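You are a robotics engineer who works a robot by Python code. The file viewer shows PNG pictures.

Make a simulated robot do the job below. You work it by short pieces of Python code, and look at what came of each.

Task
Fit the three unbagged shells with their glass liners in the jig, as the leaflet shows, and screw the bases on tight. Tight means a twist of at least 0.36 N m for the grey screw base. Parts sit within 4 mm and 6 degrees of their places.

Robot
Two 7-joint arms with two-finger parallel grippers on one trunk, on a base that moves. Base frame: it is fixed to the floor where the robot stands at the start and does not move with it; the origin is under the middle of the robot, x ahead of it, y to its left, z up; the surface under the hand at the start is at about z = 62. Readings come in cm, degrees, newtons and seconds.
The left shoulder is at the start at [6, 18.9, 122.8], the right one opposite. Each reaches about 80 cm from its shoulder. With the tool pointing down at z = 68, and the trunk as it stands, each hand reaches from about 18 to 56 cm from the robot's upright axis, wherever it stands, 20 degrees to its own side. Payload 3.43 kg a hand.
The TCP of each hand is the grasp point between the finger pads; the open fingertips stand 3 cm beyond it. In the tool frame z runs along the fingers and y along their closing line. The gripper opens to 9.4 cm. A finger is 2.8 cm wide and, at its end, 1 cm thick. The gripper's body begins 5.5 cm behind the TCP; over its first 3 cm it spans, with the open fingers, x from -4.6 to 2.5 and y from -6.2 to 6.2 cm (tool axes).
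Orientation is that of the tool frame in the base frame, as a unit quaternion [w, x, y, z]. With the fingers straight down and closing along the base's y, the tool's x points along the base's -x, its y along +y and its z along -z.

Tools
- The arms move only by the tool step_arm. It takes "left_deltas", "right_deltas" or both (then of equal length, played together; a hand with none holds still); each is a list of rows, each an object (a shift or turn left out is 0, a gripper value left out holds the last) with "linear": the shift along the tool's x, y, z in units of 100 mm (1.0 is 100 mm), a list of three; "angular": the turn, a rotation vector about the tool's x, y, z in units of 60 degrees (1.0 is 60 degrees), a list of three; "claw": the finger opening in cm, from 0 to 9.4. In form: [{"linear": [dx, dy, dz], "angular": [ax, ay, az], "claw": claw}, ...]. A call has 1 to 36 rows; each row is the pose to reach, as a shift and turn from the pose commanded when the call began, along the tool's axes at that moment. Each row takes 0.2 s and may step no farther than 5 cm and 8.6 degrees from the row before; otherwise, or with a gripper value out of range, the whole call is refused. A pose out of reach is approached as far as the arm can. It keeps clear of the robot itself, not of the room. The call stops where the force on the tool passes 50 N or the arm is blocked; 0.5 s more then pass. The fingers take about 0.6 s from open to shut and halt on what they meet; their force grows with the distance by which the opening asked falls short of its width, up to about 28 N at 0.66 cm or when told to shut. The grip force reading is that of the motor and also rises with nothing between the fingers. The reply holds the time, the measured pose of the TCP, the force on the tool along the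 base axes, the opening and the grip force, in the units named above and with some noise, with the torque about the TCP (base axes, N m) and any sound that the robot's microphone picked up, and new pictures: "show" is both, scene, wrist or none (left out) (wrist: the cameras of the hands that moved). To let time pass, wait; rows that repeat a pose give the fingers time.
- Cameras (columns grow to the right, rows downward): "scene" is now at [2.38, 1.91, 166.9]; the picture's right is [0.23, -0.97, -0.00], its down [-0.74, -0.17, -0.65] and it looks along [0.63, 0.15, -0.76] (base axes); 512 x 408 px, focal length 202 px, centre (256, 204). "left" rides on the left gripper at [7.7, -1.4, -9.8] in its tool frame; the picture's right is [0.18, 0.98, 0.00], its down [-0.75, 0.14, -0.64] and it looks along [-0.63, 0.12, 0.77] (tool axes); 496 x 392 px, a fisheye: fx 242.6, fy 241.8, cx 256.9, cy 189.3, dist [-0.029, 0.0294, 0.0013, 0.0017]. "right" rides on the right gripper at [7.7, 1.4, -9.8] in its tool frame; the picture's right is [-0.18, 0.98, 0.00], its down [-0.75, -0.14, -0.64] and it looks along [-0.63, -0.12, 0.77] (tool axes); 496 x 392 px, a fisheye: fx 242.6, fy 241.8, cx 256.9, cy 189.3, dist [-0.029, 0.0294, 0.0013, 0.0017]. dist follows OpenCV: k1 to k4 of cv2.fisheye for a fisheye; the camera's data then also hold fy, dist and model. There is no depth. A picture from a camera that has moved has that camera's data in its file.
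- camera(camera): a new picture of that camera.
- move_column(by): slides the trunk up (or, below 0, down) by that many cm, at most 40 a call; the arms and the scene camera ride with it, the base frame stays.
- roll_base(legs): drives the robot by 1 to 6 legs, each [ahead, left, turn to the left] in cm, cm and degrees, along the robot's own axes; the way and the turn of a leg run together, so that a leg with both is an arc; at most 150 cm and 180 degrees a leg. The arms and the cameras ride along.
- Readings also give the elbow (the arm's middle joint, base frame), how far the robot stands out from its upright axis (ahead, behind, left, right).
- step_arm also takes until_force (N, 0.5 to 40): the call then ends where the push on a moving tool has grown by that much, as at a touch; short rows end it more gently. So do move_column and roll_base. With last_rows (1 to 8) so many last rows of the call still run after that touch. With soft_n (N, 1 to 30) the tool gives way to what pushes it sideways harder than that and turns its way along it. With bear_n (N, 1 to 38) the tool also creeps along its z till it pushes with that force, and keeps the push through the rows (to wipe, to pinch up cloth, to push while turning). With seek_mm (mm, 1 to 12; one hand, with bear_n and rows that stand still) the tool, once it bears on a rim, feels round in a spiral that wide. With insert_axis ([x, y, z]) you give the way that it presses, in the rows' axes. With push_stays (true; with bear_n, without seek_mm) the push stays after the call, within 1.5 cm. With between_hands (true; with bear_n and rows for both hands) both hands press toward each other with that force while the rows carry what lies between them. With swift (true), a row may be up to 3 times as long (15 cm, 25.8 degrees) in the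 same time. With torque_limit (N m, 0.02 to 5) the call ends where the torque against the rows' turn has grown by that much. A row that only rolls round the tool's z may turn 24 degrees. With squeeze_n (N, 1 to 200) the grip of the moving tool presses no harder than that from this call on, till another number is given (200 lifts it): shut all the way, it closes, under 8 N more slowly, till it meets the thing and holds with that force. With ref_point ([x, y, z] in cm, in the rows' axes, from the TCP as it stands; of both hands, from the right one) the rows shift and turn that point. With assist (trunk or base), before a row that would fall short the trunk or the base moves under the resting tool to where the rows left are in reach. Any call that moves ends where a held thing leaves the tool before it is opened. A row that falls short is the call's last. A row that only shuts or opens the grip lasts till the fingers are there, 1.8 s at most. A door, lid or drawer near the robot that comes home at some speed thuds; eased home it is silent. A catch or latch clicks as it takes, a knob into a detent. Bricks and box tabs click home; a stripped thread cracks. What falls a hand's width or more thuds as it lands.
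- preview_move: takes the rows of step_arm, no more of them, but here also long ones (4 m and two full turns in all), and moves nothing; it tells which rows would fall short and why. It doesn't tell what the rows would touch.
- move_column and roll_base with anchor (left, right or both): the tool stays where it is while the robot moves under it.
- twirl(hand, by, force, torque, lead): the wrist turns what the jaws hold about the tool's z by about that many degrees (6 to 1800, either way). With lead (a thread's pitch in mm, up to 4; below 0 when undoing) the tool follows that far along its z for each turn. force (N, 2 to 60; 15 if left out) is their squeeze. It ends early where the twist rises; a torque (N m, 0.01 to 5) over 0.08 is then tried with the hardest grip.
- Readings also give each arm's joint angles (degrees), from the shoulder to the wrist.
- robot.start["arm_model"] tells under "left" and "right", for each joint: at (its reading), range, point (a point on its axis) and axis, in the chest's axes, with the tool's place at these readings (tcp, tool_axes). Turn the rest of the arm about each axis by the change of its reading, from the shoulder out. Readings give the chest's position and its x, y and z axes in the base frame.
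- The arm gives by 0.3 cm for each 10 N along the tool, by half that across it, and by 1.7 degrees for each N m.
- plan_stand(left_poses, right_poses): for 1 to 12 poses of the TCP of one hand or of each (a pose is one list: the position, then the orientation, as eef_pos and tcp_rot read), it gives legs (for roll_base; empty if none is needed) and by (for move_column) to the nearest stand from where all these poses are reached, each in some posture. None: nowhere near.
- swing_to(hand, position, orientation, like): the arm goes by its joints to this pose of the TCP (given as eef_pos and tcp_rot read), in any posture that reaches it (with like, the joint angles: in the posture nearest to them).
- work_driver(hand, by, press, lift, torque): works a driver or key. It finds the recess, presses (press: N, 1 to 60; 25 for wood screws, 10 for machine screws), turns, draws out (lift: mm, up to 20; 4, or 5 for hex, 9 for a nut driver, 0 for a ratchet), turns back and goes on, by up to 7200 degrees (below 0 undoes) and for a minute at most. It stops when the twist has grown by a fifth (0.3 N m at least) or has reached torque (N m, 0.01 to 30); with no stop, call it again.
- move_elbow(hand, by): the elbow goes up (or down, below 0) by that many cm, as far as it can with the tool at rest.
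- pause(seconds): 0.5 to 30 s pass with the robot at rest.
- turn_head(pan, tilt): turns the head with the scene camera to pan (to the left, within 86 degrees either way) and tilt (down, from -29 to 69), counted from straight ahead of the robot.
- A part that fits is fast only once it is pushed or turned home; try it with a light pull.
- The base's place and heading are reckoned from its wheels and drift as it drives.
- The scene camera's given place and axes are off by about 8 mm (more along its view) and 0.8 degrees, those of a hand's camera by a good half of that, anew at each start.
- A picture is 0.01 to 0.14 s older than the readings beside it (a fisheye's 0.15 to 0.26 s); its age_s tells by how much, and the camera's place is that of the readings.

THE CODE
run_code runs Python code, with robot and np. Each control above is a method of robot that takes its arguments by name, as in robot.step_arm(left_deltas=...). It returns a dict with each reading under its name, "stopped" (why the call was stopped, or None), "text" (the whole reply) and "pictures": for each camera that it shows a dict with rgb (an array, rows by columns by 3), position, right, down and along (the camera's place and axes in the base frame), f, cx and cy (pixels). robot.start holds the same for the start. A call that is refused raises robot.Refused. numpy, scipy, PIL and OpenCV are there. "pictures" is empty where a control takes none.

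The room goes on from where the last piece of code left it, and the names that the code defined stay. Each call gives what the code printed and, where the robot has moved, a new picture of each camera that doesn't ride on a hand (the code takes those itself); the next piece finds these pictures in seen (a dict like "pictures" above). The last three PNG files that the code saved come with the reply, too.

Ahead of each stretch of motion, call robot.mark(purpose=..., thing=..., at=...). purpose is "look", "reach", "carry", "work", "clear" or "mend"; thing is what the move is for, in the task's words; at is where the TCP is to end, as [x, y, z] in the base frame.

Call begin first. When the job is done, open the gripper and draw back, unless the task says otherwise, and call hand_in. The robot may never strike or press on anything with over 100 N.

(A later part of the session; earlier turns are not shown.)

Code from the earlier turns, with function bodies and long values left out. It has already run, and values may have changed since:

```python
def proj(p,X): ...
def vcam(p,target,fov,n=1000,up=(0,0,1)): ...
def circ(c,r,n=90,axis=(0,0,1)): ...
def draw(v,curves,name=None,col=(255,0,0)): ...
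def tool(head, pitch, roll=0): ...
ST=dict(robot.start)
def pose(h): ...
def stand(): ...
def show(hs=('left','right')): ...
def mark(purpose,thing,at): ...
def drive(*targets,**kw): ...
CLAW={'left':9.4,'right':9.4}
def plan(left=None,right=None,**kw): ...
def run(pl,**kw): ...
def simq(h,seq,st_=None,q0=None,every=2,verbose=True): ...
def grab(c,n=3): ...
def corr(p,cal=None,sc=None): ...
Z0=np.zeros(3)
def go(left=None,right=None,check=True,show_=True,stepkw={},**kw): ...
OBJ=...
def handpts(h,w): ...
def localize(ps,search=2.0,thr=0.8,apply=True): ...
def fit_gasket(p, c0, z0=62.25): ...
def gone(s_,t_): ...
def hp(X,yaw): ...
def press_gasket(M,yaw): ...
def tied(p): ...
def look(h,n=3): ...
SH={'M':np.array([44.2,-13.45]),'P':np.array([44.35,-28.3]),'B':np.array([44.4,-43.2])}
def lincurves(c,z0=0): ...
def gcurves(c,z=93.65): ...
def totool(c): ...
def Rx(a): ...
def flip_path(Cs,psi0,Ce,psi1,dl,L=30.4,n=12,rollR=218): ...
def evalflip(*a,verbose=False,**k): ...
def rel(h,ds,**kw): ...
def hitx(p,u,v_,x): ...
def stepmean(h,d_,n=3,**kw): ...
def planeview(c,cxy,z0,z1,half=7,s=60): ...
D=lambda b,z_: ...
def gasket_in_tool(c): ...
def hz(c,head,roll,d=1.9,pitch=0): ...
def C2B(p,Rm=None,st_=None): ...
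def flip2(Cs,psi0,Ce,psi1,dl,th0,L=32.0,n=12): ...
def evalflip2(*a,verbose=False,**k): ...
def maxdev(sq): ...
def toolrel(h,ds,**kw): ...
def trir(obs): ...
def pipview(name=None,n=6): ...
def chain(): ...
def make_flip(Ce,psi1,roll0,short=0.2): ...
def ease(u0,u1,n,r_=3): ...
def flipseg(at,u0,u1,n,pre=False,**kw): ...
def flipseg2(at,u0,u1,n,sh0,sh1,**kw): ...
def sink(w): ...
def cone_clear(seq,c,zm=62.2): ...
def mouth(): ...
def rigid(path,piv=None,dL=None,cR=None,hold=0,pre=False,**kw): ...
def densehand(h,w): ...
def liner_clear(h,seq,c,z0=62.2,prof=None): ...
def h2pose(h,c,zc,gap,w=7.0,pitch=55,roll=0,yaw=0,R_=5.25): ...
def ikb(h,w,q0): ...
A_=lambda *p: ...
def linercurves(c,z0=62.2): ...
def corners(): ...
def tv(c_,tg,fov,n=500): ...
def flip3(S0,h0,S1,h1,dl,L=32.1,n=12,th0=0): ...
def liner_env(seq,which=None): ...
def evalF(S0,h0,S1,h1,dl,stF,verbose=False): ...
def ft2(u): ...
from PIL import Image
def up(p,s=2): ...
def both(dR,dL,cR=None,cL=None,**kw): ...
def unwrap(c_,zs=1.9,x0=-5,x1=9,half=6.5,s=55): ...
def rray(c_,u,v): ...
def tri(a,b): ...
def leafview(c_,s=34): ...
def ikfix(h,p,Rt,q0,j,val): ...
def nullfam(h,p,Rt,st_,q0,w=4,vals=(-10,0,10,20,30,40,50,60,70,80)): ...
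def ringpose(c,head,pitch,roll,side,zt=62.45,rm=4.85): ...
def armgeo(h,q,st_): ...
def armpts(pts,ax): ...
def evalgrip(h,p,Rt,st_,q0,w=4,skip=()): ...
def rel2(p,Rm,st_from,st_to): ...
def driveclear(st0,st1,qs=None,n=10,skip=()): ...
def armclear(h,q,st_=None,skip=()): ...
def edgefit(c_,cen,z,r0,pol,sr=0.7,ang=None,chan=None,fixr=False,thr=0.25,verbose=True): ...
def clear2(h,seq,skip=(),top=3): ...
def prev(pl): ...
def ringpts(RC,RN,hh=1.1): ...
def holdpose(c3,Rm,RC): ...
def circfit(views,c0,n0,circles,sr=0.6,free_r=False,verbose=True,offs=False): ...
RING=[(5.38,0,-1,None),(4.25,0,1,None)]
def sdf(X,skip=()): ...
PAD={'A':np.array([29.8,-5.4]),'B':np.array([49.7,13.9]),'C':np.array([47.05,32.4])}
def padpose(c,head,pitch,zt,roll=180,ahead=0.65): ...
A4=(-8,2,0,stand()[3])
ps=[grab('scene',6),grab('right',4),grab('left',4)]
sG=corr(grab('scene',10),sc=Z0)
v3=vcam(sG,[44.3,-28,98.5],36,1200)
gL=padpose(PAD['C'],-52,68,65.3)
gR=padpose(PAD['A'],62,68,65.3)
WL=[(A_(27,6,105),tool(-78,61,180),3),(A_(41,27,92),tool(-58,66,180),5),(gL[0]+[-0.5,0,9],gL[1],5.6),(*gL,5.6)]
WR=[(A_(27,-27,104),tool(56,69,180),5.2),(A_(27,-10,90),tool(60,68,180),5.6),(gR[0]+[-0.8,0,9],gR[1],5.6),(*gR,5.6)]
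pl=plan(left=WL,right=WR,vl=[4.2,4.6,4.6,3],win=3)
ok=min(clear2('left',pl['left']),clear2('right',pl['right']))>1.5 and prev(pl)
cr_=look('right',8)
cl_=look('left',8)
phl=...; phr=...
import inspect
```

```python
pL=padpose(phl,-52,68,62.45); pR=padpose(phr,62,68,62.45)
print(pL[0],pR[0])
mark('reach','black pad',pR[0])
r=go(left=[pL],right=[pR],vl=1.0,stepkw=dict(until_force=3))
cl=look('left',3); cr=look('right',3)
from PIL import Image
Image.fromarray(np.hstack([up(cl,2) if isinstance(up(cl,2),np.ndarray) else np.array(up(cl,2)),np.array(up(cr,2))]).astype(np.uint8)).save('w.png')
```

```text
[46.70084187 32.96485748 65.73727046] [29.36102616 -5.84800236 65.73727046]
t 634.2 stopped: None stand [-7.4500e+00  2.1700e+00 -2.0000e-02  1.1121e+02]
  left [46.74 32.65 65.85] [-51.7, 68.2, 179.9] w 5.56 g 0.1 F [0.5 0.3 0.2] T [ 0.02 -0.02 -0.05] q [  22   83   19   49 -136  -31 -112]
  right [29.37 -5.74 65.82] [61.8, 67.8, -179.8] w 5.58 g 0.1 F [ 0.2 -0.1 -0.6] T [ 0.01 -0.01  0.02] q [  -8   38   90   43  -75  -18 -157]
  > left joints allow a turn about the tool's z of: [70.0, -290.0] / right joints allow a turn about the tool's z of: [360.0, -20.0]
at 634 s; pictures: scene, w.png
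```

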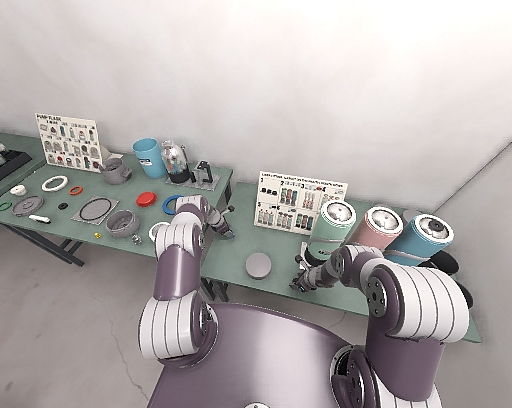

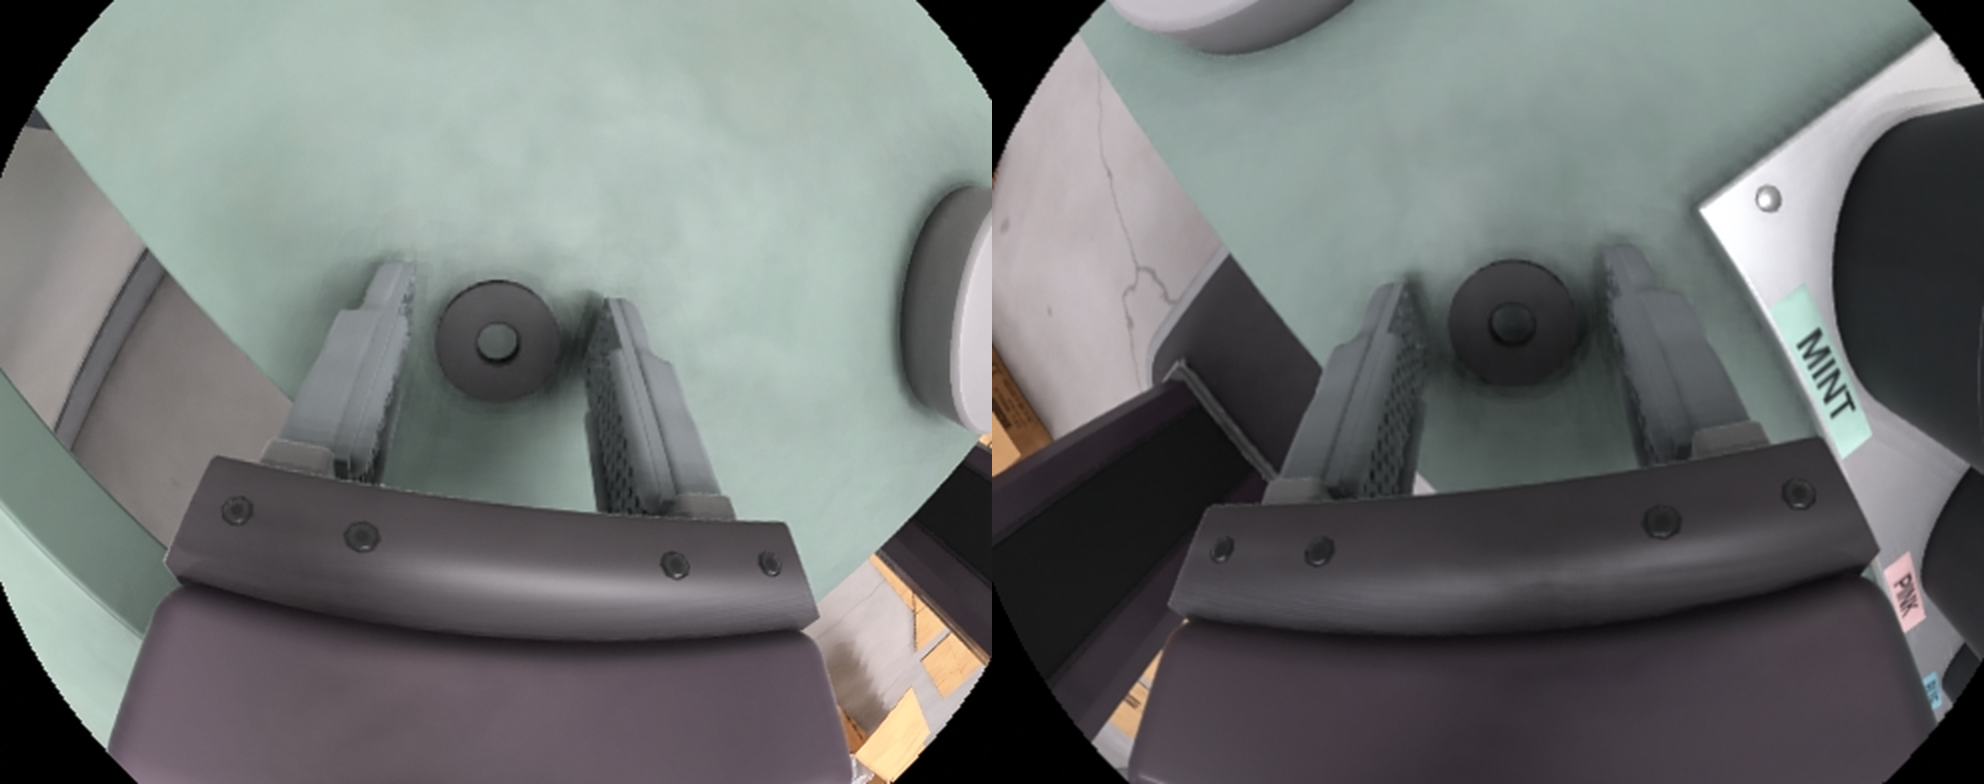

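```python
r=both([(0,0,0)]*3,[(0,0,0)]*3,cR=[3.0,None,None],cL=[3.0,None,None])
cl=look('left',3); cr=look('right',3)
Image.fromarray(np.hstack([np.array(up(cl,2)),np.array(up(cr,2))]).astype(np.uint8)).save('w.png')
PCs={}
for h,c_,c0 in(('left',cl,phl),('right',cr,phr)):
    a,r1=edgefit(c_,c0,63.1,2.0,+1,sr=0.6)
    tp,Rt=pose(h)
    PCs[h]=Rt.T@(np.r_[a,63.1]-tp); print(h,PCs[h])
print(globals().get('PC'))
```

```text
t 635.1 stopped: None stand [-7.4600e+00  2.1800e+00 -2.0000e-02  1.1121e+02]
  left [46.75 32.68 65.83] [-52.0, 68.2, 179.7] w 3.86 g 26.0 F [ 0.4 -0.3  0.2] T [ 0.01 -0.    0.  ] q [  22   83   18   49 -136  -31 -112]
  right [29.4  -5.88 65.85] [61.8, 67.9, -179.8] w 3.9 g 24.7 F [-0.2 -0.2  0. ] T [-0.03  0.    0.02] q [  -8   38   90   43  -75  -18 -157]
  > left joints allow a turn about the tool's z of: [70.0, -290.0] / right joints allow a turn about the tool's z of: [360.0, -20.0]
c [46.9  32.48] r 2.03 inl 54 / 90
left [-0.78131303  0.00967998  2.62784503]
c [29.72 -5.54] r 1.99 inl 56 / 90
right [-0.60716247  0.12387456  2.7211658 ]
[-0.47949433  0.10558578  2.56130947]
at 635 s; pictures: scene, w.png
```

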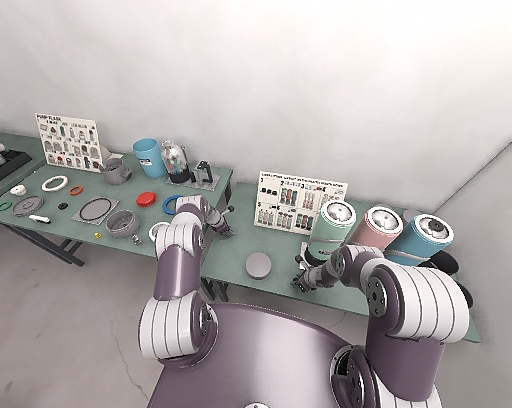

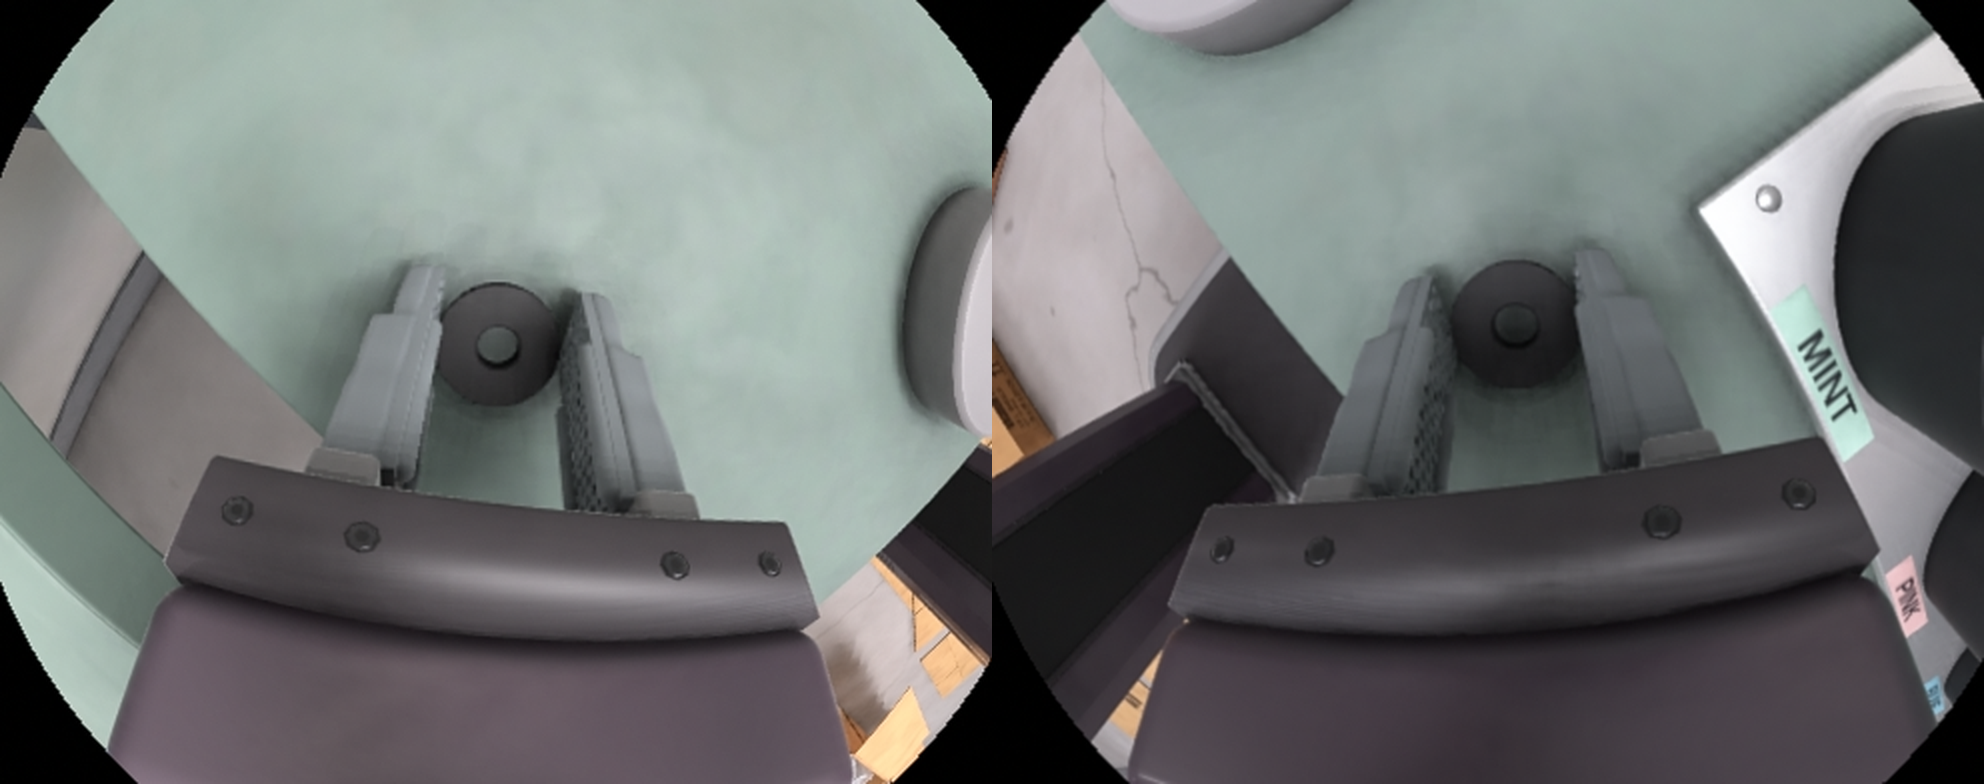

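```python
gone(*phl); gone(*phr)
print(OBJ.keys() if isinstance(OBJ,dict) else OBJ)
```

```text
dict_keys(['sockM', 'sockP', 'sockB', 'rack1', 'rack2', 'rack3', 'base1', 'base2', 'base3', 'mint', 'pink', 'blue', 'domeB', 'domeP', 'domeM', 'mintH', 'pinkH', 'blueH', 'pipM', 'pipP', 'pipB'])
at 635 s; pictures: none, as the robot has not moved
```

```python
st0=stand()
for ch in (111.2,120,130,138):
    st_=(st0[0],st0[1],st0[2],ch)
    for h,c,heads in(('left',SH['M'],(-52,-70,-90,-105)),('right',SH['P'],(20,40,62))):
        for hd in heads:
            p,Rm=holdpose([c[0],c[1],101],tool(hd,68,180),PCs[h])
            print(ch,h,hd,evalgrip(h,p,Rm,st_,np.array(ST[h+'_joint angles'],float),w=3.9,skip=('pipM','pipP','domeM','domeP')))
```

```text
111.2 left -52 None
111.2 left -70 (array([ -32,   41,    9,   65, -162,  -49,  -48]), (1.5, 'mint'), (19.2, 'pipM'), [(0, 19.2), (15, 19.2), (30, 19.2), (45, 19.2)])
111.2 left -90 (array([ -30,   46,    9,   55, -158,  -61,  -69]), (1.5, 'mint'), (19.2, 'pipM'), [(0, 19.2), (15, 19.2), (30, 19.2), (45, 19.2)])
111.2 left -105 (array([ -29,   52,    7,   46, -157,  -71,  -82]), (1.5, 'mint'), (19.2, 'pipM'), [(0, 19.2), (15, 19.2), (30, 19.2)])
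111.2 right 20 (array([  20,   25,    6,   99, -155,  -36,  -59]), (1.5, 'pink'), (19.3, 'pipP'), [(0, 19.3), (15, 19.3), (30, 19.3), (45, 19.3), (60, 19.3), (75, 19.3)])
111.2 right 40 (array([  23,   27,    8,   91, -152,  -46,  -81]), (1.5, 'pink'), (19.3, 'pipP'), [(0, 19.3), (15, 19.3), (30, 19.3), (45, 19.3), (60, 19.3), (75, 19.3)])
111.2 right 62 (array([  24,   31,   11,   81, -154,  -59, -100]), (1.5, 'pink'), (18.7, 'pipB'), [(0, 18.7), (15, 18.7), (30, 18.7), (45, 18.7), (60, 18.7), (75, 18.7)])
120 left -52 None
120 left -70 (array([ -32,   49,    8,   70, -158,  -38,  -54]), (1.5, 'mint'), (19.2, 'pipM'), [(0, 19.2), (15, 19.2), (30, 19.2), (45, 19.2), (60, 19.2)])
120 left -90 (array([ -30,   52,   10,   60, -155,  -49,  -75]), (1.5, 'mint'), (19.2, 'pipM'), [(0, 19.2), (15, 19.2), (30, 19.2), (45, 19.2)])
120 left -105 (array([ -29,   57,    9,   51, -155,  -60,  -88]), (1.5, 'mint'), (19.2, 'pipM'), [(0, 19.2), (15, 19.2), (30, 19.2), (45, 19.2)])
120 right 20 (array([  20,   34,    8,  102, -142,  -23,  -74]), (1.5, 'pink'), (19.3, 'pipP'), [(0, 19.3), (15, 19.3), (30, 19.3), (45, 19.3), (60, 19.3), (75, 19.3)])
120 right 40 (array([  23,   35,   11,   94, -144,  -35,  -92]), (1.5, 'pink'), (19.3, 'pipP'), [(0, 19.3), (15, 19.3), (30, 19.3), (45, 19.3), (60, 19.3), (75, 19.3)])
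120 right 62 (array([  24,   38,   14,   83, -150,  -47, -107]), (1.5, 'pink'), (18.7, 'pipB'), [(0, 18.7), (15, 18.7), (30, 18.7), (45, 18.7), (60, 18.7), (75, 18.7)])
130 left -52 (array([ -35,   60,    5,   74, -161,  -20,  -34]), (1.5, 'mint'), (19.2, 'pipM'), [(0, 19.2), (15, 19.2), (30, 19.2)])
130 left -70 (array([ -32,   61,    7,   69, -151,  -28,  -62]), (1.5, 'mint'), (19.2, 'pipM'), [(0, 19.2), (15, 19.2), (30, 19.2), (45, 19.2), (60, 19.2)])
130 left -90 (array([ -30,   64,    9,   58, -150,  -41,  -82]), (1.5, 'mint'), (19.2, 'pipM'), [(0, 19.2), (15, 19.2), (30, 19.2), (45, 19.2)])
130 left -105 (array([ -29,   69,    9,   49, -152,  -51,  -93]), (1.5, 'mint'), (19.2, 'pipM'), [(0, 19.2), (15, 19.2), (30, 19.2), (45, 19.2)])
130 right 20 (array([  20,   45,   16,   95, -115,  -16, -102]), (1.5, 'pink'), (19.3, 'pipP'), [(0, 19.3), (15, 19.3), (30, 19.3), (45, 19.3), (60, 19.3), (75, 19.3)])
130 right 40 (array([  23,   46,   17,   88, -131,  -26, -107]), (1.5, 'pink'), (19.3, 'pipP'), [(0, 19.3), (15, 19.3), (30, 19.3), (45, 19.3), (60, 19.3), (75, 19.3)])
130 right 62 (array([  24,   49,   20,   77, -143,  -39, -116]), (1.5, 'pink'), (18.7, 'pipB'), [(0, 18.7), (15, 18.7), (30, 18.7), (45, 18.7), (60, 18.7), (75, 18.7)])
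138 left -52 (array([ -35,   73,    3,   69, -154,  -15,  -41]), (1.5, 'mint'), (19.2, 'pipM'), [(0, 19.2), (15, 19.2), (30, 19.2), (45, 19.2)])
138 left -70 (array([ -32,   74,    6,   62, -146,  -24,  -68]), (1.5, 'mint'), (19.2, 'pipM'), [(0, 19.2), (15, 19.2), (30, 19.2), (45, 19.2)])
138 left -90 (array([ -30,   77,    7,   52, -148,  -37,  -85]), (1.5, 'mint'), (19.2, 'pipM'), [(0, 19.2), (15, 19.2), (30, 19.2), (45, 19.2)])
138 left -105 (array([ -29,   83,    5,   42, -151,  -49,  -95]), (1.5, 'mint'), (19.2, 'pipM'), [(0, 19.2), (15, 19.2), (30, 19.2)])
138 right 20 (array([  20,   48,   37,   74, -106,  -15, -112]), (1.5, 'pink'), (19.3, 'pipP'), [(0, 19.3), (15, 19.3), (30, 19.3), (45, 19.3), (60, 19.3), (75, 19.3)])
138 right 40 (array([  23,   55,   27,   75, -122,  -23, -117]), (1.5, 'pink'), (19.3, 'pipP'), [(0, 19.3), (15, 19.3), (30, 19.3), (45, 19.3), (60, 19.3), (75, 19.3)])
138 right 62 (array([  24,   60,   22,   69, -139,  -34, -122]), (1.5, 'pink'), (18.7, 'pipB'), [(0, 18.7), (15, 18.7), (30, 18.7), (45, 18.7), (60, 18.7), (75, 18.7)])
at 635 s; pictures: none, as the robot has not moved
```

```python
from scipy.spatial import cKDTree
def hh(pl):
    m=[]
    for a,b in zip(pl['left'],pl['right']):
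        wl=a[2] if a[2] is not None else ST['left_width']; wr=b[2] if b[2] is not None else ST['right_width']
        A=handpts('left',wl)@a[1].T+a[0]; B=handpts('right',wr)@b[1].T+b[0]
        m.append(cKDTree(A).query(B)[0].min())
    print('hand-hand',round(min(m),1),'at',int(np.argmin(m)),'end',round(m[-1],1))
hvL=holdpose([44.0,-13.3,103.3],tool(-85,68,180),PCs['left']); hvR=holdpose([44.35,-28.3,103.3],tool(35,68,180),PCs['right'])
Lw=[((46.3,31,72),tool(-54,68,180)),((45,20,92),tool(-66,68,180)),((44,5,107),tool(-78,68,180)),(hvL[0]+[0,2,2.5],tool(-85,68,180)),hvL]
Rw=[((28.8,-6,72),tool(61,68,180)),((27,-11,93),tool(52,68,180)),((30,-20,108),tool(42,68,180)),(hvR[0]+[-2,-1,2.5],tool(35,68,180)),hvR]
pl=plan(left=Lw,right=Rw,vl=[3,4.2,4.2,4.2,1.5])
print(len(pl['left']))
for h in pl: clear2(h,pl[h],skip=('table',))
hh(pl); prev(pl)
```

```text
22
left clear [(2.4, 'hand', 'pipM', 21), (3.4, 'hand', 'domeM', 21), (3.8, 'hand', 'mint', 21)] arm [(15.1, 'arm', 'table2', 0)] ikerr 0.0 margin 5 q [ -30   43    8   57 -159  -60  -63]
right clear [(2.5, 'hand', 'pipP', 21), (3.2, 'hand', 'mintH', 0), (3.4, 'hand', 'domeP', 21)] arm [(7.1, 'arm', 'mintH', 0)] ikerr 0.0 margin 3 q [  22   25    6   93 -154  -47  -74]
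hand-hand 6.0 at 21 end 6.0
22 every row is in reach
at 635 s; pictures: scene
```

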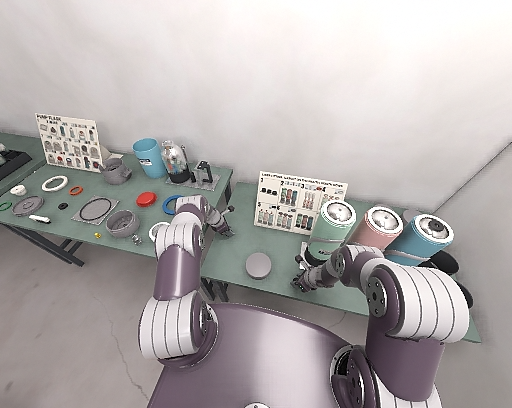

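```python
mark('carry','black pad',hvR[0])
r=run(pl); show()
cl=look('left',4); cr=look('right',4)
Image.fromarray(np.hstack([np.array(up(cl,2)),np.array(up(cr,2))]).astype(np.uint8)).save('w.png')
RC_={}
for h,c_,c0 in(('left',cl,(44.0,-13.3)),('right',cr,SH['P'])):
    RC_[h]=circfit([c_],np.array([c0[0],c0[1],99.0]),np.array([0,0,1.]),RING)
    tp,Rt=pose(h); pc=tp+Rt@PCs[h]
    print(h,'pad',pc.round(2)); edgefit(c_,pc,pc[2],2.0,+1,sr=0.5)
```

```text
t 640.7 stopped: None stand [-7.6300e+00  2.0800e+00 -2.0000e-02  1.1117e+02]
  left [ 43.79 -13.08 105.87] [-84.4, 68.0, -179.4] w 3.86 g 25.4 F [-0.6 -0.1 -0.2] T [-0.01  0.01 -0.02] q [ -31   44    5   60 -159  -59  -63]
  right [ 43.69 -28.24 106.02] [35.1, 67.9, 179.7] w 3.9 g 24.4 F [ 0.3 -0.3 -0.9] T [ 0.05 -0.01  0.  ] q [  22   27    2   96 -154  -46  -74]
  > left joints allow a turn about the tool's z of: [110.0, -230.0] / right joints allow a turn about the tool's z of: [240.0, -100.0]
centre [ 43.97 -13.22  99.08] tilt s,t deg [0.3 0.3] offs [] inl 79 / 93
left pad [ 43.81 -13.33 103.14]
c [ 43.79 -13.35] r 2.0 inl 74 / 90
centre [ 44.23 -28.06  99.12] tilt s,t deg [-1.7 -4.2] offs [] inl 70 / 100
right pad [ 44.14 -28.07 103.27]
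c [ 44.16 -28.03] r 1.97 inl 70 / 90
at 641 s; pictures: scene, w.png
```

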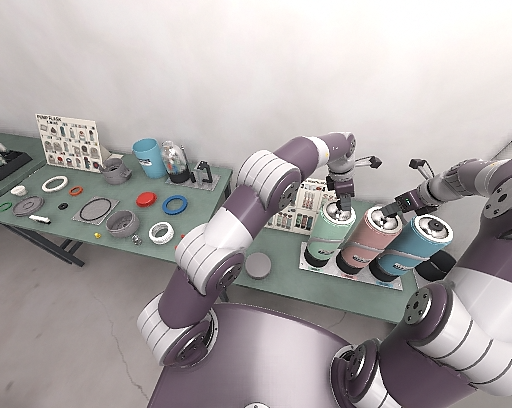

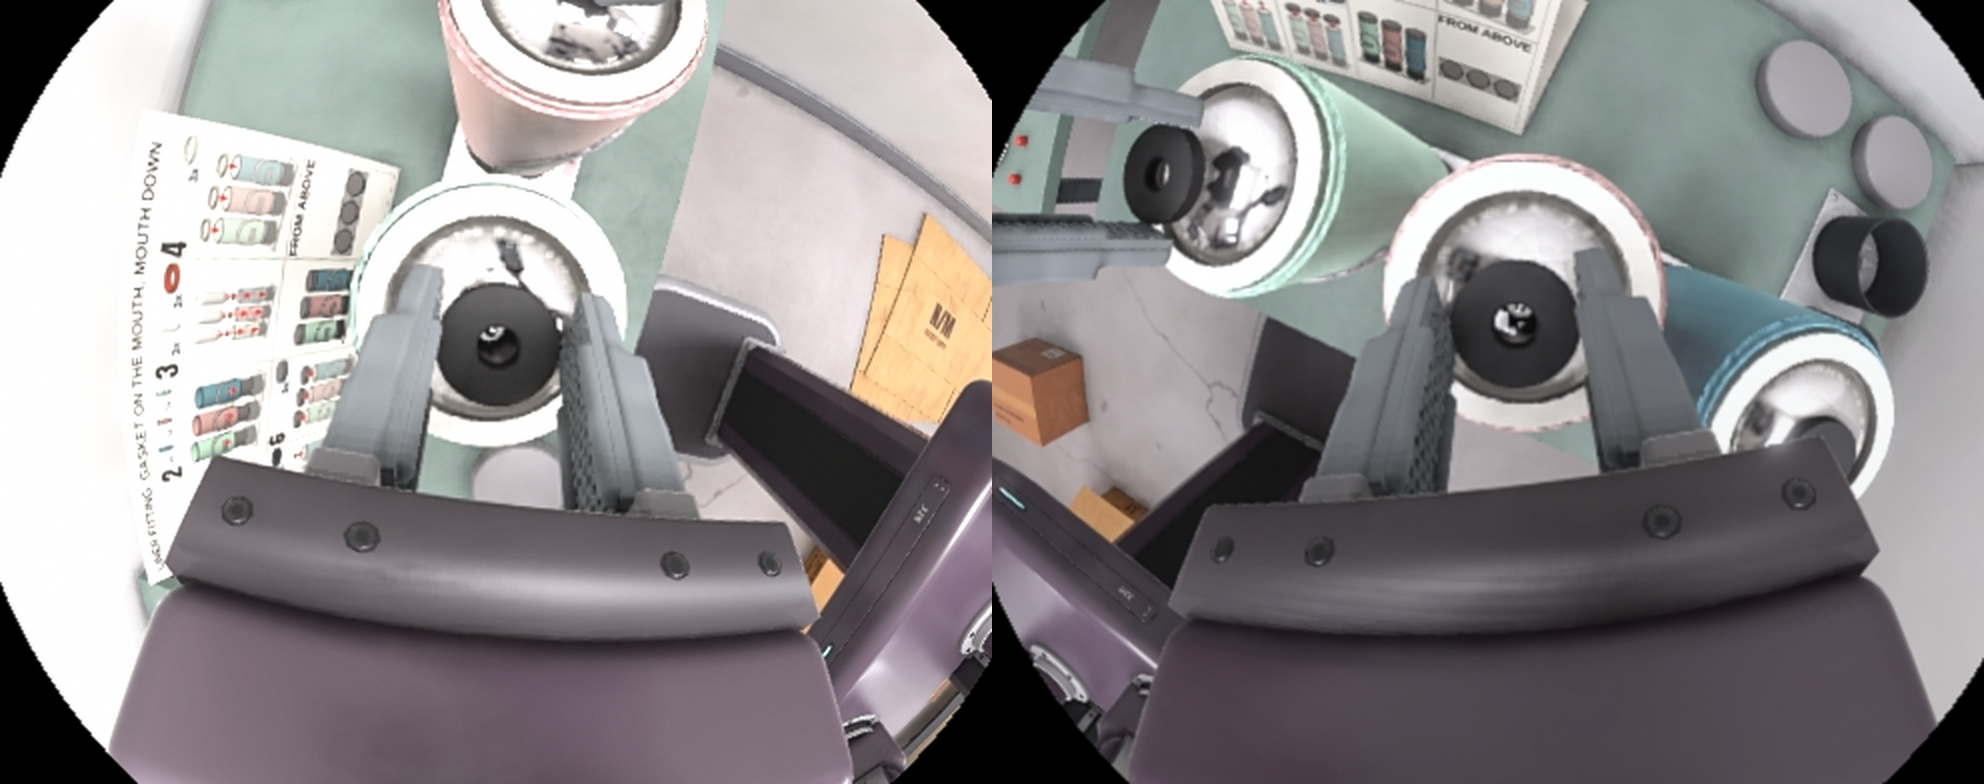

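```python
mark('carry','black pad',pose('right')[0]+[0.08,0,-2.5])
dz=[0.6,1.2,1.6,1.9,2.1,2.3,2.45,2.55]
dL=[(0.17*min(1,(i+1)/2),0.11*min(1,(i+1)/2),-z*(2.42/2.55)) for i,z in enumerate(dz)]
dR=[(0.08*min(1,(i+1)/2),-0.02,-z) for i,z in enumerate(dz)]
r=both(dR,dL,until_force=1.5)
cl=look('left',4); cr=look('right',4)
Image.fromarray(np.hstack([np.array(up(cl,2)),np.array(up(cr,2))]).astype(np.uint8)).save('w.png')
for h,c_,c0 in(('left',cl,(44.0,-13.3)),('right',cr,SH['P'])):
    circfit([c_],np.array([c0[0],c0[1],99.0]),np.array([0,0,1.]),RING)
    tp,Rt=pose(h); pc=tp+Rt@PCs[h]
    print(h,'pad',pc.round(2)); edgefit(c_,pc,pc[2],2.0,+1,sr=0.5)
```

```text
t 642.7 stopped: None stand [-7.6100e+00  2.0600e+00 -2.0000e-02  1.1117e+02]
  left [ 44.   -12.76 103.4 ] [-84.4, 68.0, -179.4] w 3.86 g 25.6 F [ 0.6 -0.3 -0.7] T [0.02 0.02 0.03] q [ -30   44    6   62 -159  -56  -65]
  right [ 43.83 -28.46 103.5 ] [35.0, 68.0, -179.9] w 3.9 g 24.1 F [-0.4  0.8 -0.2] T [-0.    0.02  0.02] q [  22   28    4   97 -152  -42  -76]
  > left joints allow a turn about the tool's z of: [100.0, -230.0] / right joints allow a turn about the tool's z of: [240.0, -90.0]
centre [ 44.07 -13.24  99.01] tilt s,t deg [0.5 2.2] offs [] inl 82 / 99
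left pad [ 44.03 -13.02 100.67]
c [ 44.02 -13.05] r 2.02 inl 60 / 90
centre [ 44.3  -28.43  98.91] tilt s,t deg [-1.7 -2.4] offs [] inl 74 / 102
right pad [ 44.27 -28.3  100.75]
c [ 44.3  -28.25] r 1.99 inl 54 / 90
at 643 s; pictures: scene, w.png
```

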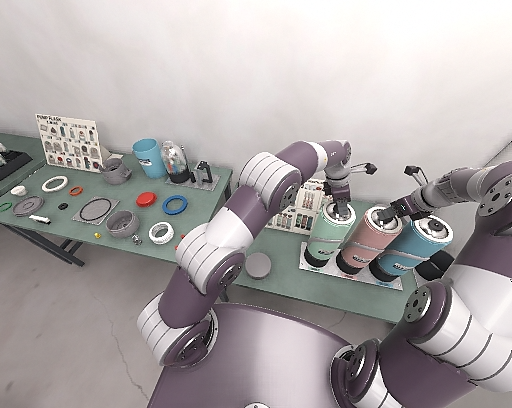

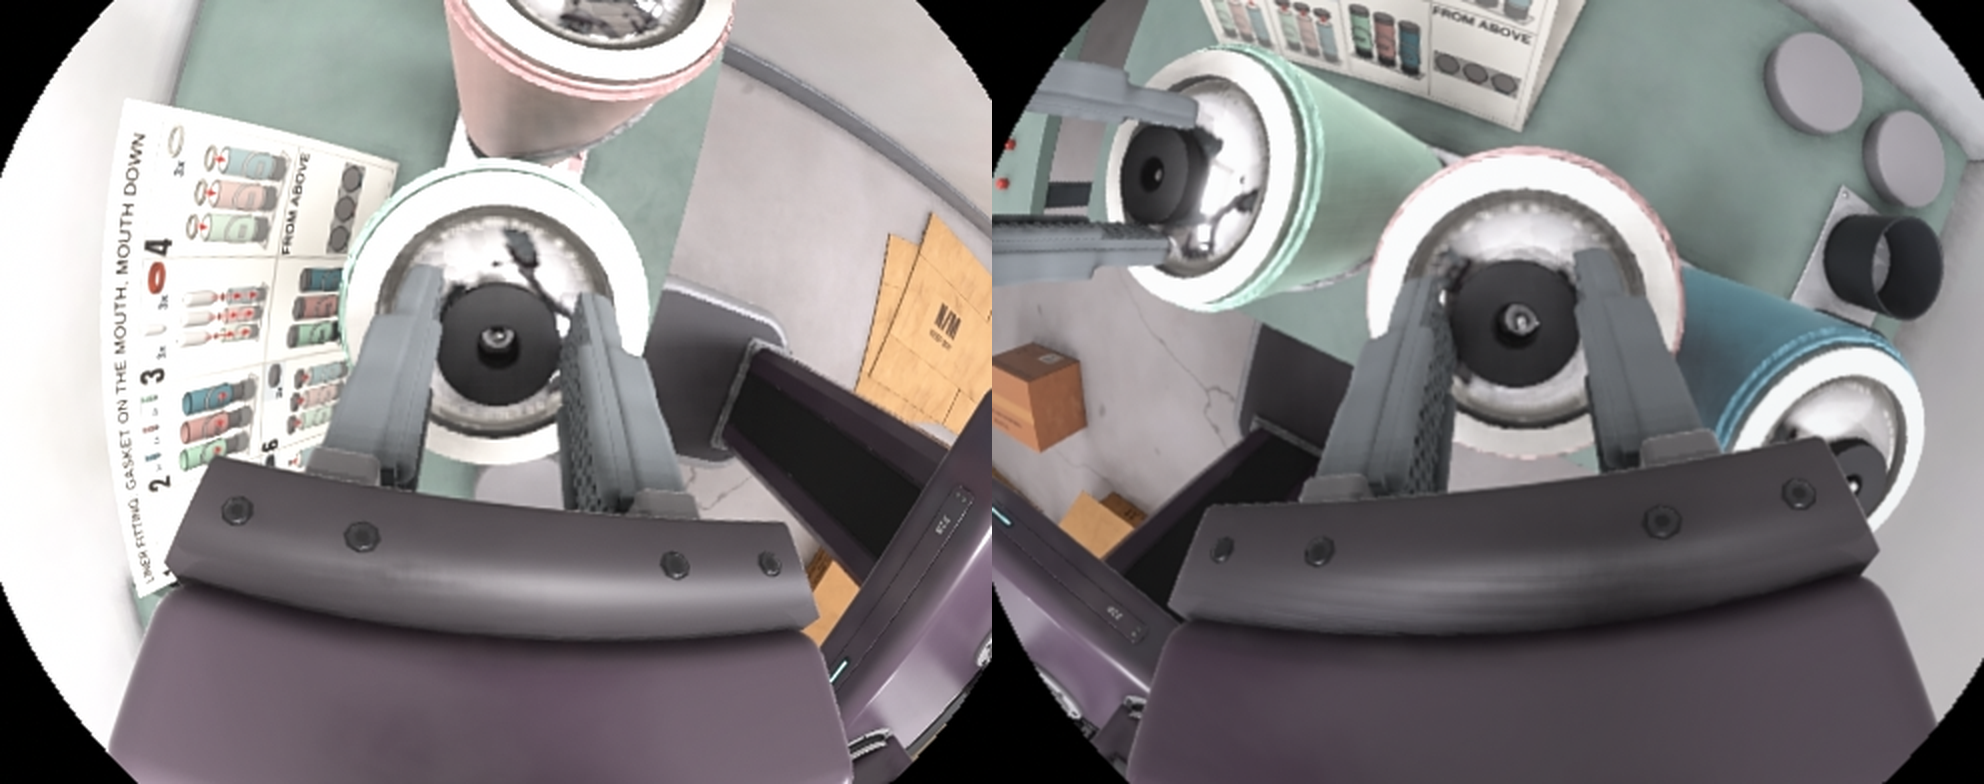

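```python
print(OBJ)
def pair(c,zc,gap,yaw,pitch=45,w=7.0,roll=180):
    return {h:h2pose(h,c,zc,gap,w=w,pitch=pitch,roll=roll,yaw=yaw,R_=5.95) for h in('left','right')}
def hhp(P,w=7):
    A=handpts('left',w)@P['left'][1].T+P['left'][0]; B=handpts('right',w)@P['right'][1].T+P['right'][0]
    return round(cKDTree(A).query(B)[0].min(),1)
st0=stand()
for yaw in (0,-15,-30):
  for pitch in (40,48):
    for nm,c,zc,sk in(('pick',(32.8,13.1),64.0,('base1',)),('mint',(44,-13.3),101,('mint','domeM','pipM'))):
        P=pair(c,zc,0,yaw,pitch)
        print(yaw,pitch,nm,'hh',hhp(P))
        for h in P: 
            e=evalgrip(h,*P[h],st0,np.array(ST[h+'_joint angles'],float),w=7,skip=sk); print('    ',h,e[:3] if e else None)
```

```text
{'sockM': (44.3, -13.6, 5.9, 62.5, 69.4), 'sockP': (44.4, -28.5, 5.9, 62.5, 69.4), 'sockB': (44.5, -43.5, 5.9, 62.5, 69.4), 'rack1': (36.3, -64.1, 5.75, 62.2, 72.7), 'rack2': (50.0, -64.1, 5.75, 62.2, 72.7), 'rack3': (63.4, -63.5, 5.75, 62.2, 72.7), 'base1': (32.8, 13.1, 6.0, 62.2, 66.0), 'base2': (78.3, -47.8, 6.1, 62.2, 65.9), 'base3': (78.3, -63.3, 6.1, 62.2, 65.9), 'mint': (np.float64(44.2), np.float64(-13.45), 6.0, 69, 98.9), 'pink': (np.float64(44.35), np.float64(-28.3), 6.0, 69, 98.9), 'blue': (np.float64(44.4), np.float64(-43.2), 6.0, 69, 98.9), 'domeB': (np.float64(44.4), np.float64(-43.2), 3.0, 97, 99.3), 'domeP': (np.float64(44.35), np.float64(-28.3), 3.0, 97, 99.3), 'domeM': (np.float64(44.2), np.float64(-13.45), 3.0, 97, 99.3), 'mintH': (np.float64(43.900000000000006), np.float64(-13.45), 7.0, 72, 87), 'pinkH': (np.float64(44.050000000000004), np.float64(-28.3), 7.0, 72, 87), 'blueH': (np.float64(44.1), np.float64(-43.2), 7.0, 72, 87), 'pipM': (np.float64(44.2), np.float64(-13.45), 0.7, 99, 100.6), 'pipP': (np.float64(44.35), np.float64(-28.3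), 0.7, 99, 100.6), 'pipB': (np.float64(44.4), np.float64(-43.2), 2.0, 99, 101.0)}
0 40 pick hh 9.6
     left (array([  25,   77,   48,   37, -126,  -59, -161]), (7.6, 'table'), (10.1, 'table2'))
     right (array([ -10,   71,   61,   33,  -93,  -49, -160]), (0.4, 'mintH'), (0.4, 'mintH'))
0 40 mint hh 9.6
     left (array([ -13,   35,   22,   74, -117,  -57, -118]), (11.9, 'mintH'), (20.0, 'mint'))
     right (array([  24,   43,   14,   69, -135,  -82, -132]), (1.3, 'pipP'), (10.6, 'pipB'))
0 48 pick hh 9.5
     left (array([  22,   68,   55,   40, -126,  -50, -160]), (9.4, 'table'), (13.4, 'table2'))
     right (array([ -14,   64,   64,   35,  -95,  -41, -155]), (1.1, 'mintH'), (1.1, 'mintH'))
0 48 mint hh 9.5
     left (array([ -15,   36,   16,   75, -127,  -54, -108]), (12.2, 'mintH'), (20.3, 'mint'))
     right (array([  21,   40,   13,   72, -140,  -77, -128]), (2.3, 'pink'), (13.6, 'pipB'))
-15 40 pick hh 9.6
     left (array([  20,   91,   25,   39, -137,  -67, -158]), (7.6, 'table'), (10.7, 'table2'))
     right (array([ -14,   63,   76,   33,  -68,  -46, -170]), (5.6, 'mintH'), (6.5, 'mintH'))
-15 40 mint hh 9.6
     left (array([ -12,   49,   16,   55, -127,  -74, -115]), (11.9, 'mintH'), (19.9, 'mint'))
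     right (array([  26,   33,   16,   87, -126,  -69, -133]), (1.2, 'pink'), (11.9, 'pipB'))
-15 48 pick hh 9.5
     left (array([  18,   80,   34,   43, -138,  -57, -158]), (9.4, 'table'), (13.9, 'table2'))
     right (array([ -17,   56,   78,   35,  -69,  -37, -165]), (5.4, 'mintH'), (6.5, 'mintH'))
-15 48 mint hh 9.5
     left (array([ -15,   48,   14,   55, -135,  -71, -109]), (12.2, 'mintH'), (20.2, 'mint'))
     right (array([  23,   31,   14,   89, -132,  -64, -127]), (1.3, 'pink'), (14.5, 'pipP'))
-30 40 pick hh 9.6
     left (array([  15,  109,    3,   30, -147,  -81, -154]), (7.6, 'table'), (11.8, 'table'))
     right None
-30 40 mint hh 9.6
     left (array([ -13,   82,   -8,   23, -132,  -98, -106]), (11.9, 'mintH'), (19.6, 'mint'))
     right (array([  27,   23,   21,  102, -114,  -57, -136]), (0.7, 'pink'), (13.7, 'pink'))
-30 48 pick hh 9.5
     left (array([  13,   93,   16,   41, -148,  -66, -156]), (9.4, 'table'), (14.3, 'table'))
     right None
-30 48 mint hh 9.5
     left (array([ -15,   74,   -4,   28, -140,  -94, -106]), (12.1, 'pink'), (20.2, 'mint'))
     right (array([  23,   22,   16,  103, -122,  -51, -127]), (0.9, 'pink'), (15.4, 'pink'))
at 643 s; pictures: none, as the robot has not moved
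```

```python
mark('clear','black pad',pose('right')[0]+[0,0,4])
r=both([(0,0,0)]*2,[(0,0,0)]*2,cR=[5.2,None],cL=[5.2,None])
cl=look('left',4); cr=look('right',4)
Image.fromarray(np.hstack([np.array(up(cl,2)),np.array(up(cr,2))]).astype(np.uint8)).save('w.png')
for h,c_,c0 in(('left',cl,(44.0,-13.3)),('right',cr,SH['P'])):
    circfit([c_],np.array([c0[0],c0[1],99.0]),np.array([0,0,1.]),RING)
    edgefit(c_,c0,100.7,2.0,+1,sr=0.5)
OBJ['pipM']=(44.2,-13.45,2.0,99,101.0); OBJ['pipP']=(44.35,-28.3,2.0,99,101.0)
B1=np.array([32.8,13.1])
P=pair(B1,64.6,2.0,-12,55)
pL,RL=pose('left'); pR,RR=pose('right')
Lw=[(pL+[0,0.8,3.5],RL,5.2),((42,0,108),tool(-90,64,180),6),((38,16,92),tool(-98,58,180),7),(P['left'][0]+[0.3,1.5,6],P['left'][1],7),(P['left'][0]+[0,0,2.5],P['left'][1],7)]
Rw=[(pR+[-0.8,-0.5,3.5],RR,5.2),((32,-20,109),tool(48,66,180),6),((27,-3,94),tool(68,58,180),7),(P['right'][0]+[-0.5,-0.5,6],P['right'][1],7),(P['right'][0]+[0,0,2.5],P['right'][1],7)]
pl=plan(left=Lw,right=Rw,vl=[2,4.2,4.2,4.2,2.5])
for h in pl: clear2(h,pl[h][2:],skip=('table',))
hh(pl); prev(pl)
_=simq('right',pl['right'],every=3)
```

```text
t 643.4 stopped: None stand [-7.6300e+00  2.0700e+00 -2.0000e-02  1.1117e+02]
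  left [ 43.99 -12.79 103.41] [-84.8, 68.1, -179.9] w 5.2 g 0.1 F [0.5 0.7 1. ] T [-0.03  0.01  0.02] q [ -30   44    6   62 -159  -56  -65]
  right [ 43.81 -28.25 103.58] [35.0, 67.7, -179.9] w 5.17 g 0.0 F [ 0.4  0.4 -0.4] T [-0.02  0.02  0.03] q [  22   28    4   96 -152  -42  -76]
  > left joints allow a turn about the tool's z of: [100.0, -230.0] / right joints allow a turn about the tool's z of: [240.0, -90.0]
centre [ 44.04 -13.19  99.08] tilt s,t deg [0.5 1.6] offs [] inl 80 / 101
c [ 43.99 -13.09] r 2.01 inl 59 / 90
centre [ 44.26 -28.18  99.11] tilt s,t deg [-2.  -2.9] offs [] inl 72 / 101
c [ 44.23 -28.06] r 2.0 inl 53 / 90
left clear [(2.0, 'hand', 'base1', 18), (2.0, 'hand', 'pipM', 0), (3.3, 'hand', 'domeM', 0)] arm [(17.6, 'arm', 'table2', 18)] ikerr 0.0 margin 6 q [  19   68   36   58 -137  -47 -158]
right clear [(1.8, 'hand', 'pipP', 0), (2.0, 'hand', 'base1', 18), (3.5, 'hand', 'domeP', 0)] arm [(5.4, 'arm', 'mintH', 18)] ikerr 0.0 margin 9 q [ -17   43   79   46  -79  -31 -159]
hand-hand 6.2 at 0 end 12.6
21 every row is in reach
0 [ 44. -28. 104.] [  22   28    5   96 -152  -43  -76] 0.0 elb [ 16. -24. 137.] wr [ 37. -33. 123.]
3 [ 41. -27. 107.] [  22   19    6  101 -152  -46  -78] 0.0 elb [ 12. -23. 139.] wr [ 34. -32. 126.]
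6 [ 33. -19. 107.] [  17    4    8  120 -146  -42  -91] 0.0 elb [  6. -19. 142.] wr [ 27. -26. 126.]
9 [ 29. -10. 100.] [   4    3   20  129 -119  -30 -118] 0.0 elb [  8. -18. 140.] wr [ 24. -19. 118.]
12 [28. -3. 91.] [  -9    2   50  112  -86  -28 -150] 0.0 elb [ 13. -14. 134.] wr [ 24. -13. 109.]
15 [29.  1. 80.] [ -14   17   73   80  -76  -30 -162] 0.0 elb [ 18. -12. 123.] wr [ 26. -10.  97.]
18 [31.  3. 70.] [ -16   39   78   52  -77  -31 -161] 0.0 elb [ 20. -10. 113.] wr [28. -8. 87.]
20 [31.  4. 69.] [ -17   43   79   46  -79  -31 -159] 0.0 elb [ 20. -10. 111.] wr [28. -8. 86.]
at 643 s; pictures: scene, w.png
```

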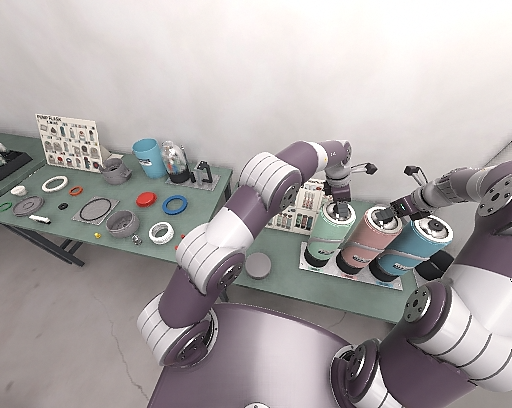

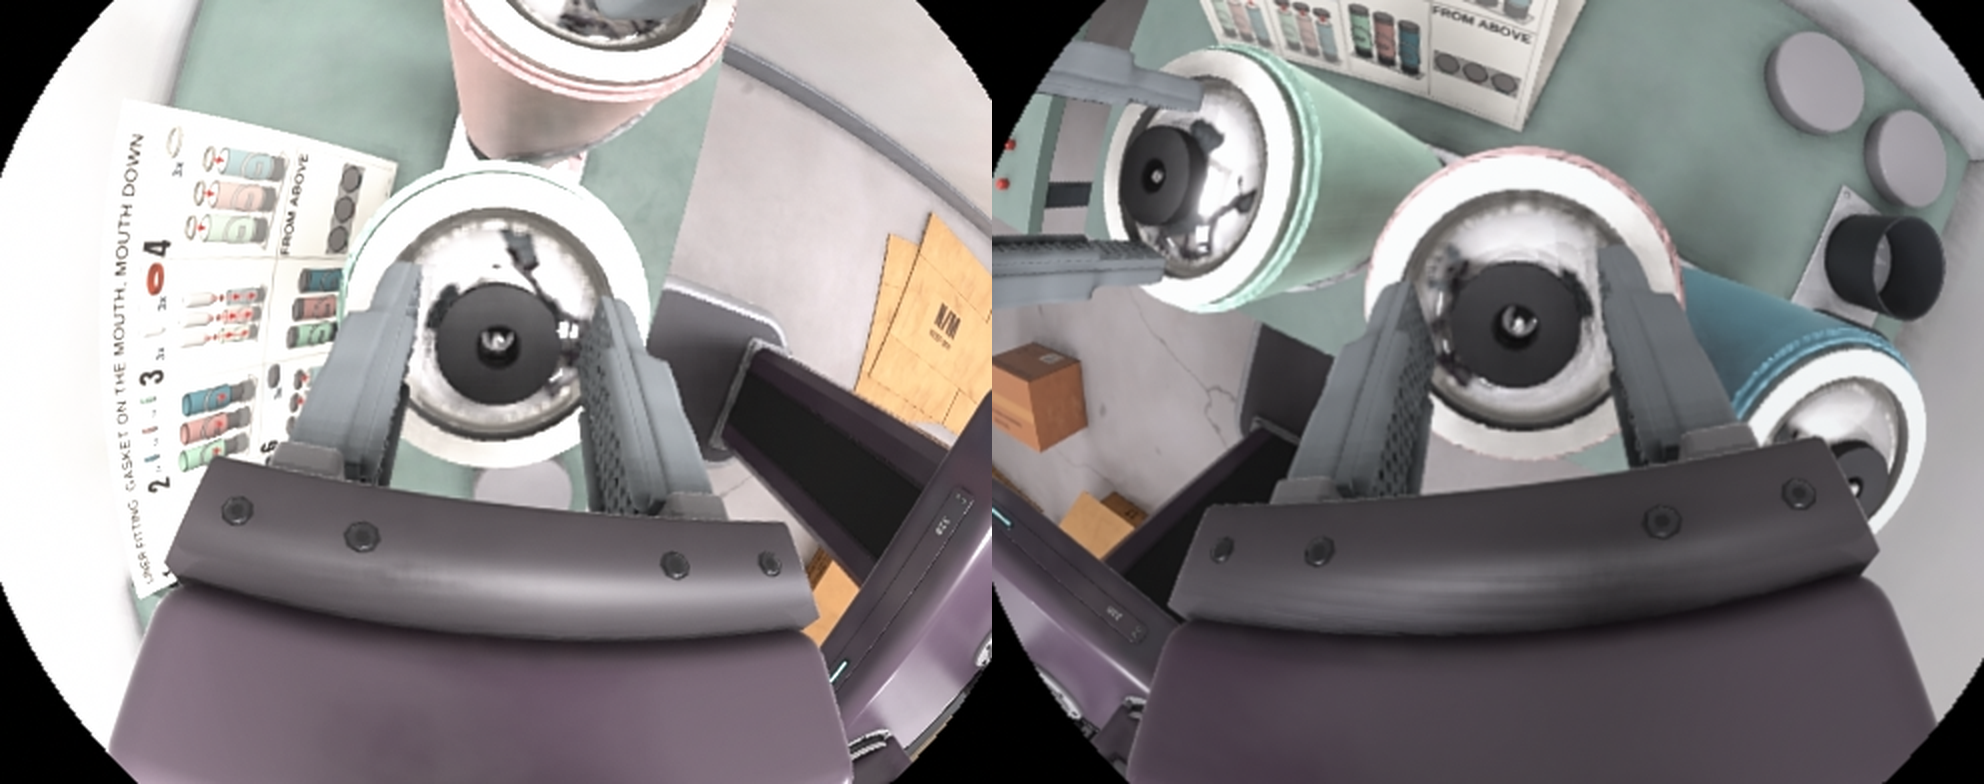

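```python
mark('reach','grey screw base',P['right'][0]+[0,0,2.5])
r=run(pl); show()
cl=look('left',4); cr=look('right',4)
Image.fromarray(np.hstack([np.array(up(cl,2)),np.array(up(cr,2))]).astype(np.uint8)).save('w.png')
for c_ in (cl,cr):
    for z in (65.4,65.8): edgefit(c_,B1,z,5.8,-1,sr=0.7,chan=[1,-1,0.3])
```

```text
t 648.7 stopped: None stand [-7.5700e+00  2.2300e+00 -2.0000e-02  1.0586e+02]
  left [35.06 22.35 68.87] [-101.9, 55.2, -179.9] w 6.97 g 0.0 F [-0.1  0.  -0.6] T [-0.01 -0.02  0.01] q [  18   62   25   77 -135  -45 -160]
  right [30.7   3.38 68.48] [78.3, 55.4, -179.8] w 6.95 g 0.0 F [-0.2  0.4 -0.2] T [ 0.03 -0.02  0.01] q [ -16   34   72   65  -76  -31 -163]
  > left joints allow a turn about the tool's z of: [10.0, -330.0] / right joints allow a turn about the tool's z of: [360.0, -30.0]
c [32.44 12.87] r 6.04 inl 75 / 90
c [32.53 13.07] r 5.89 inl 75 / 90
c [32.45 12.69] r 5.92 inl 67 / 90
c [32.45 12.45] r 5.76 inl 67 / 90
at 649 s; pictures: scene, w.png
```

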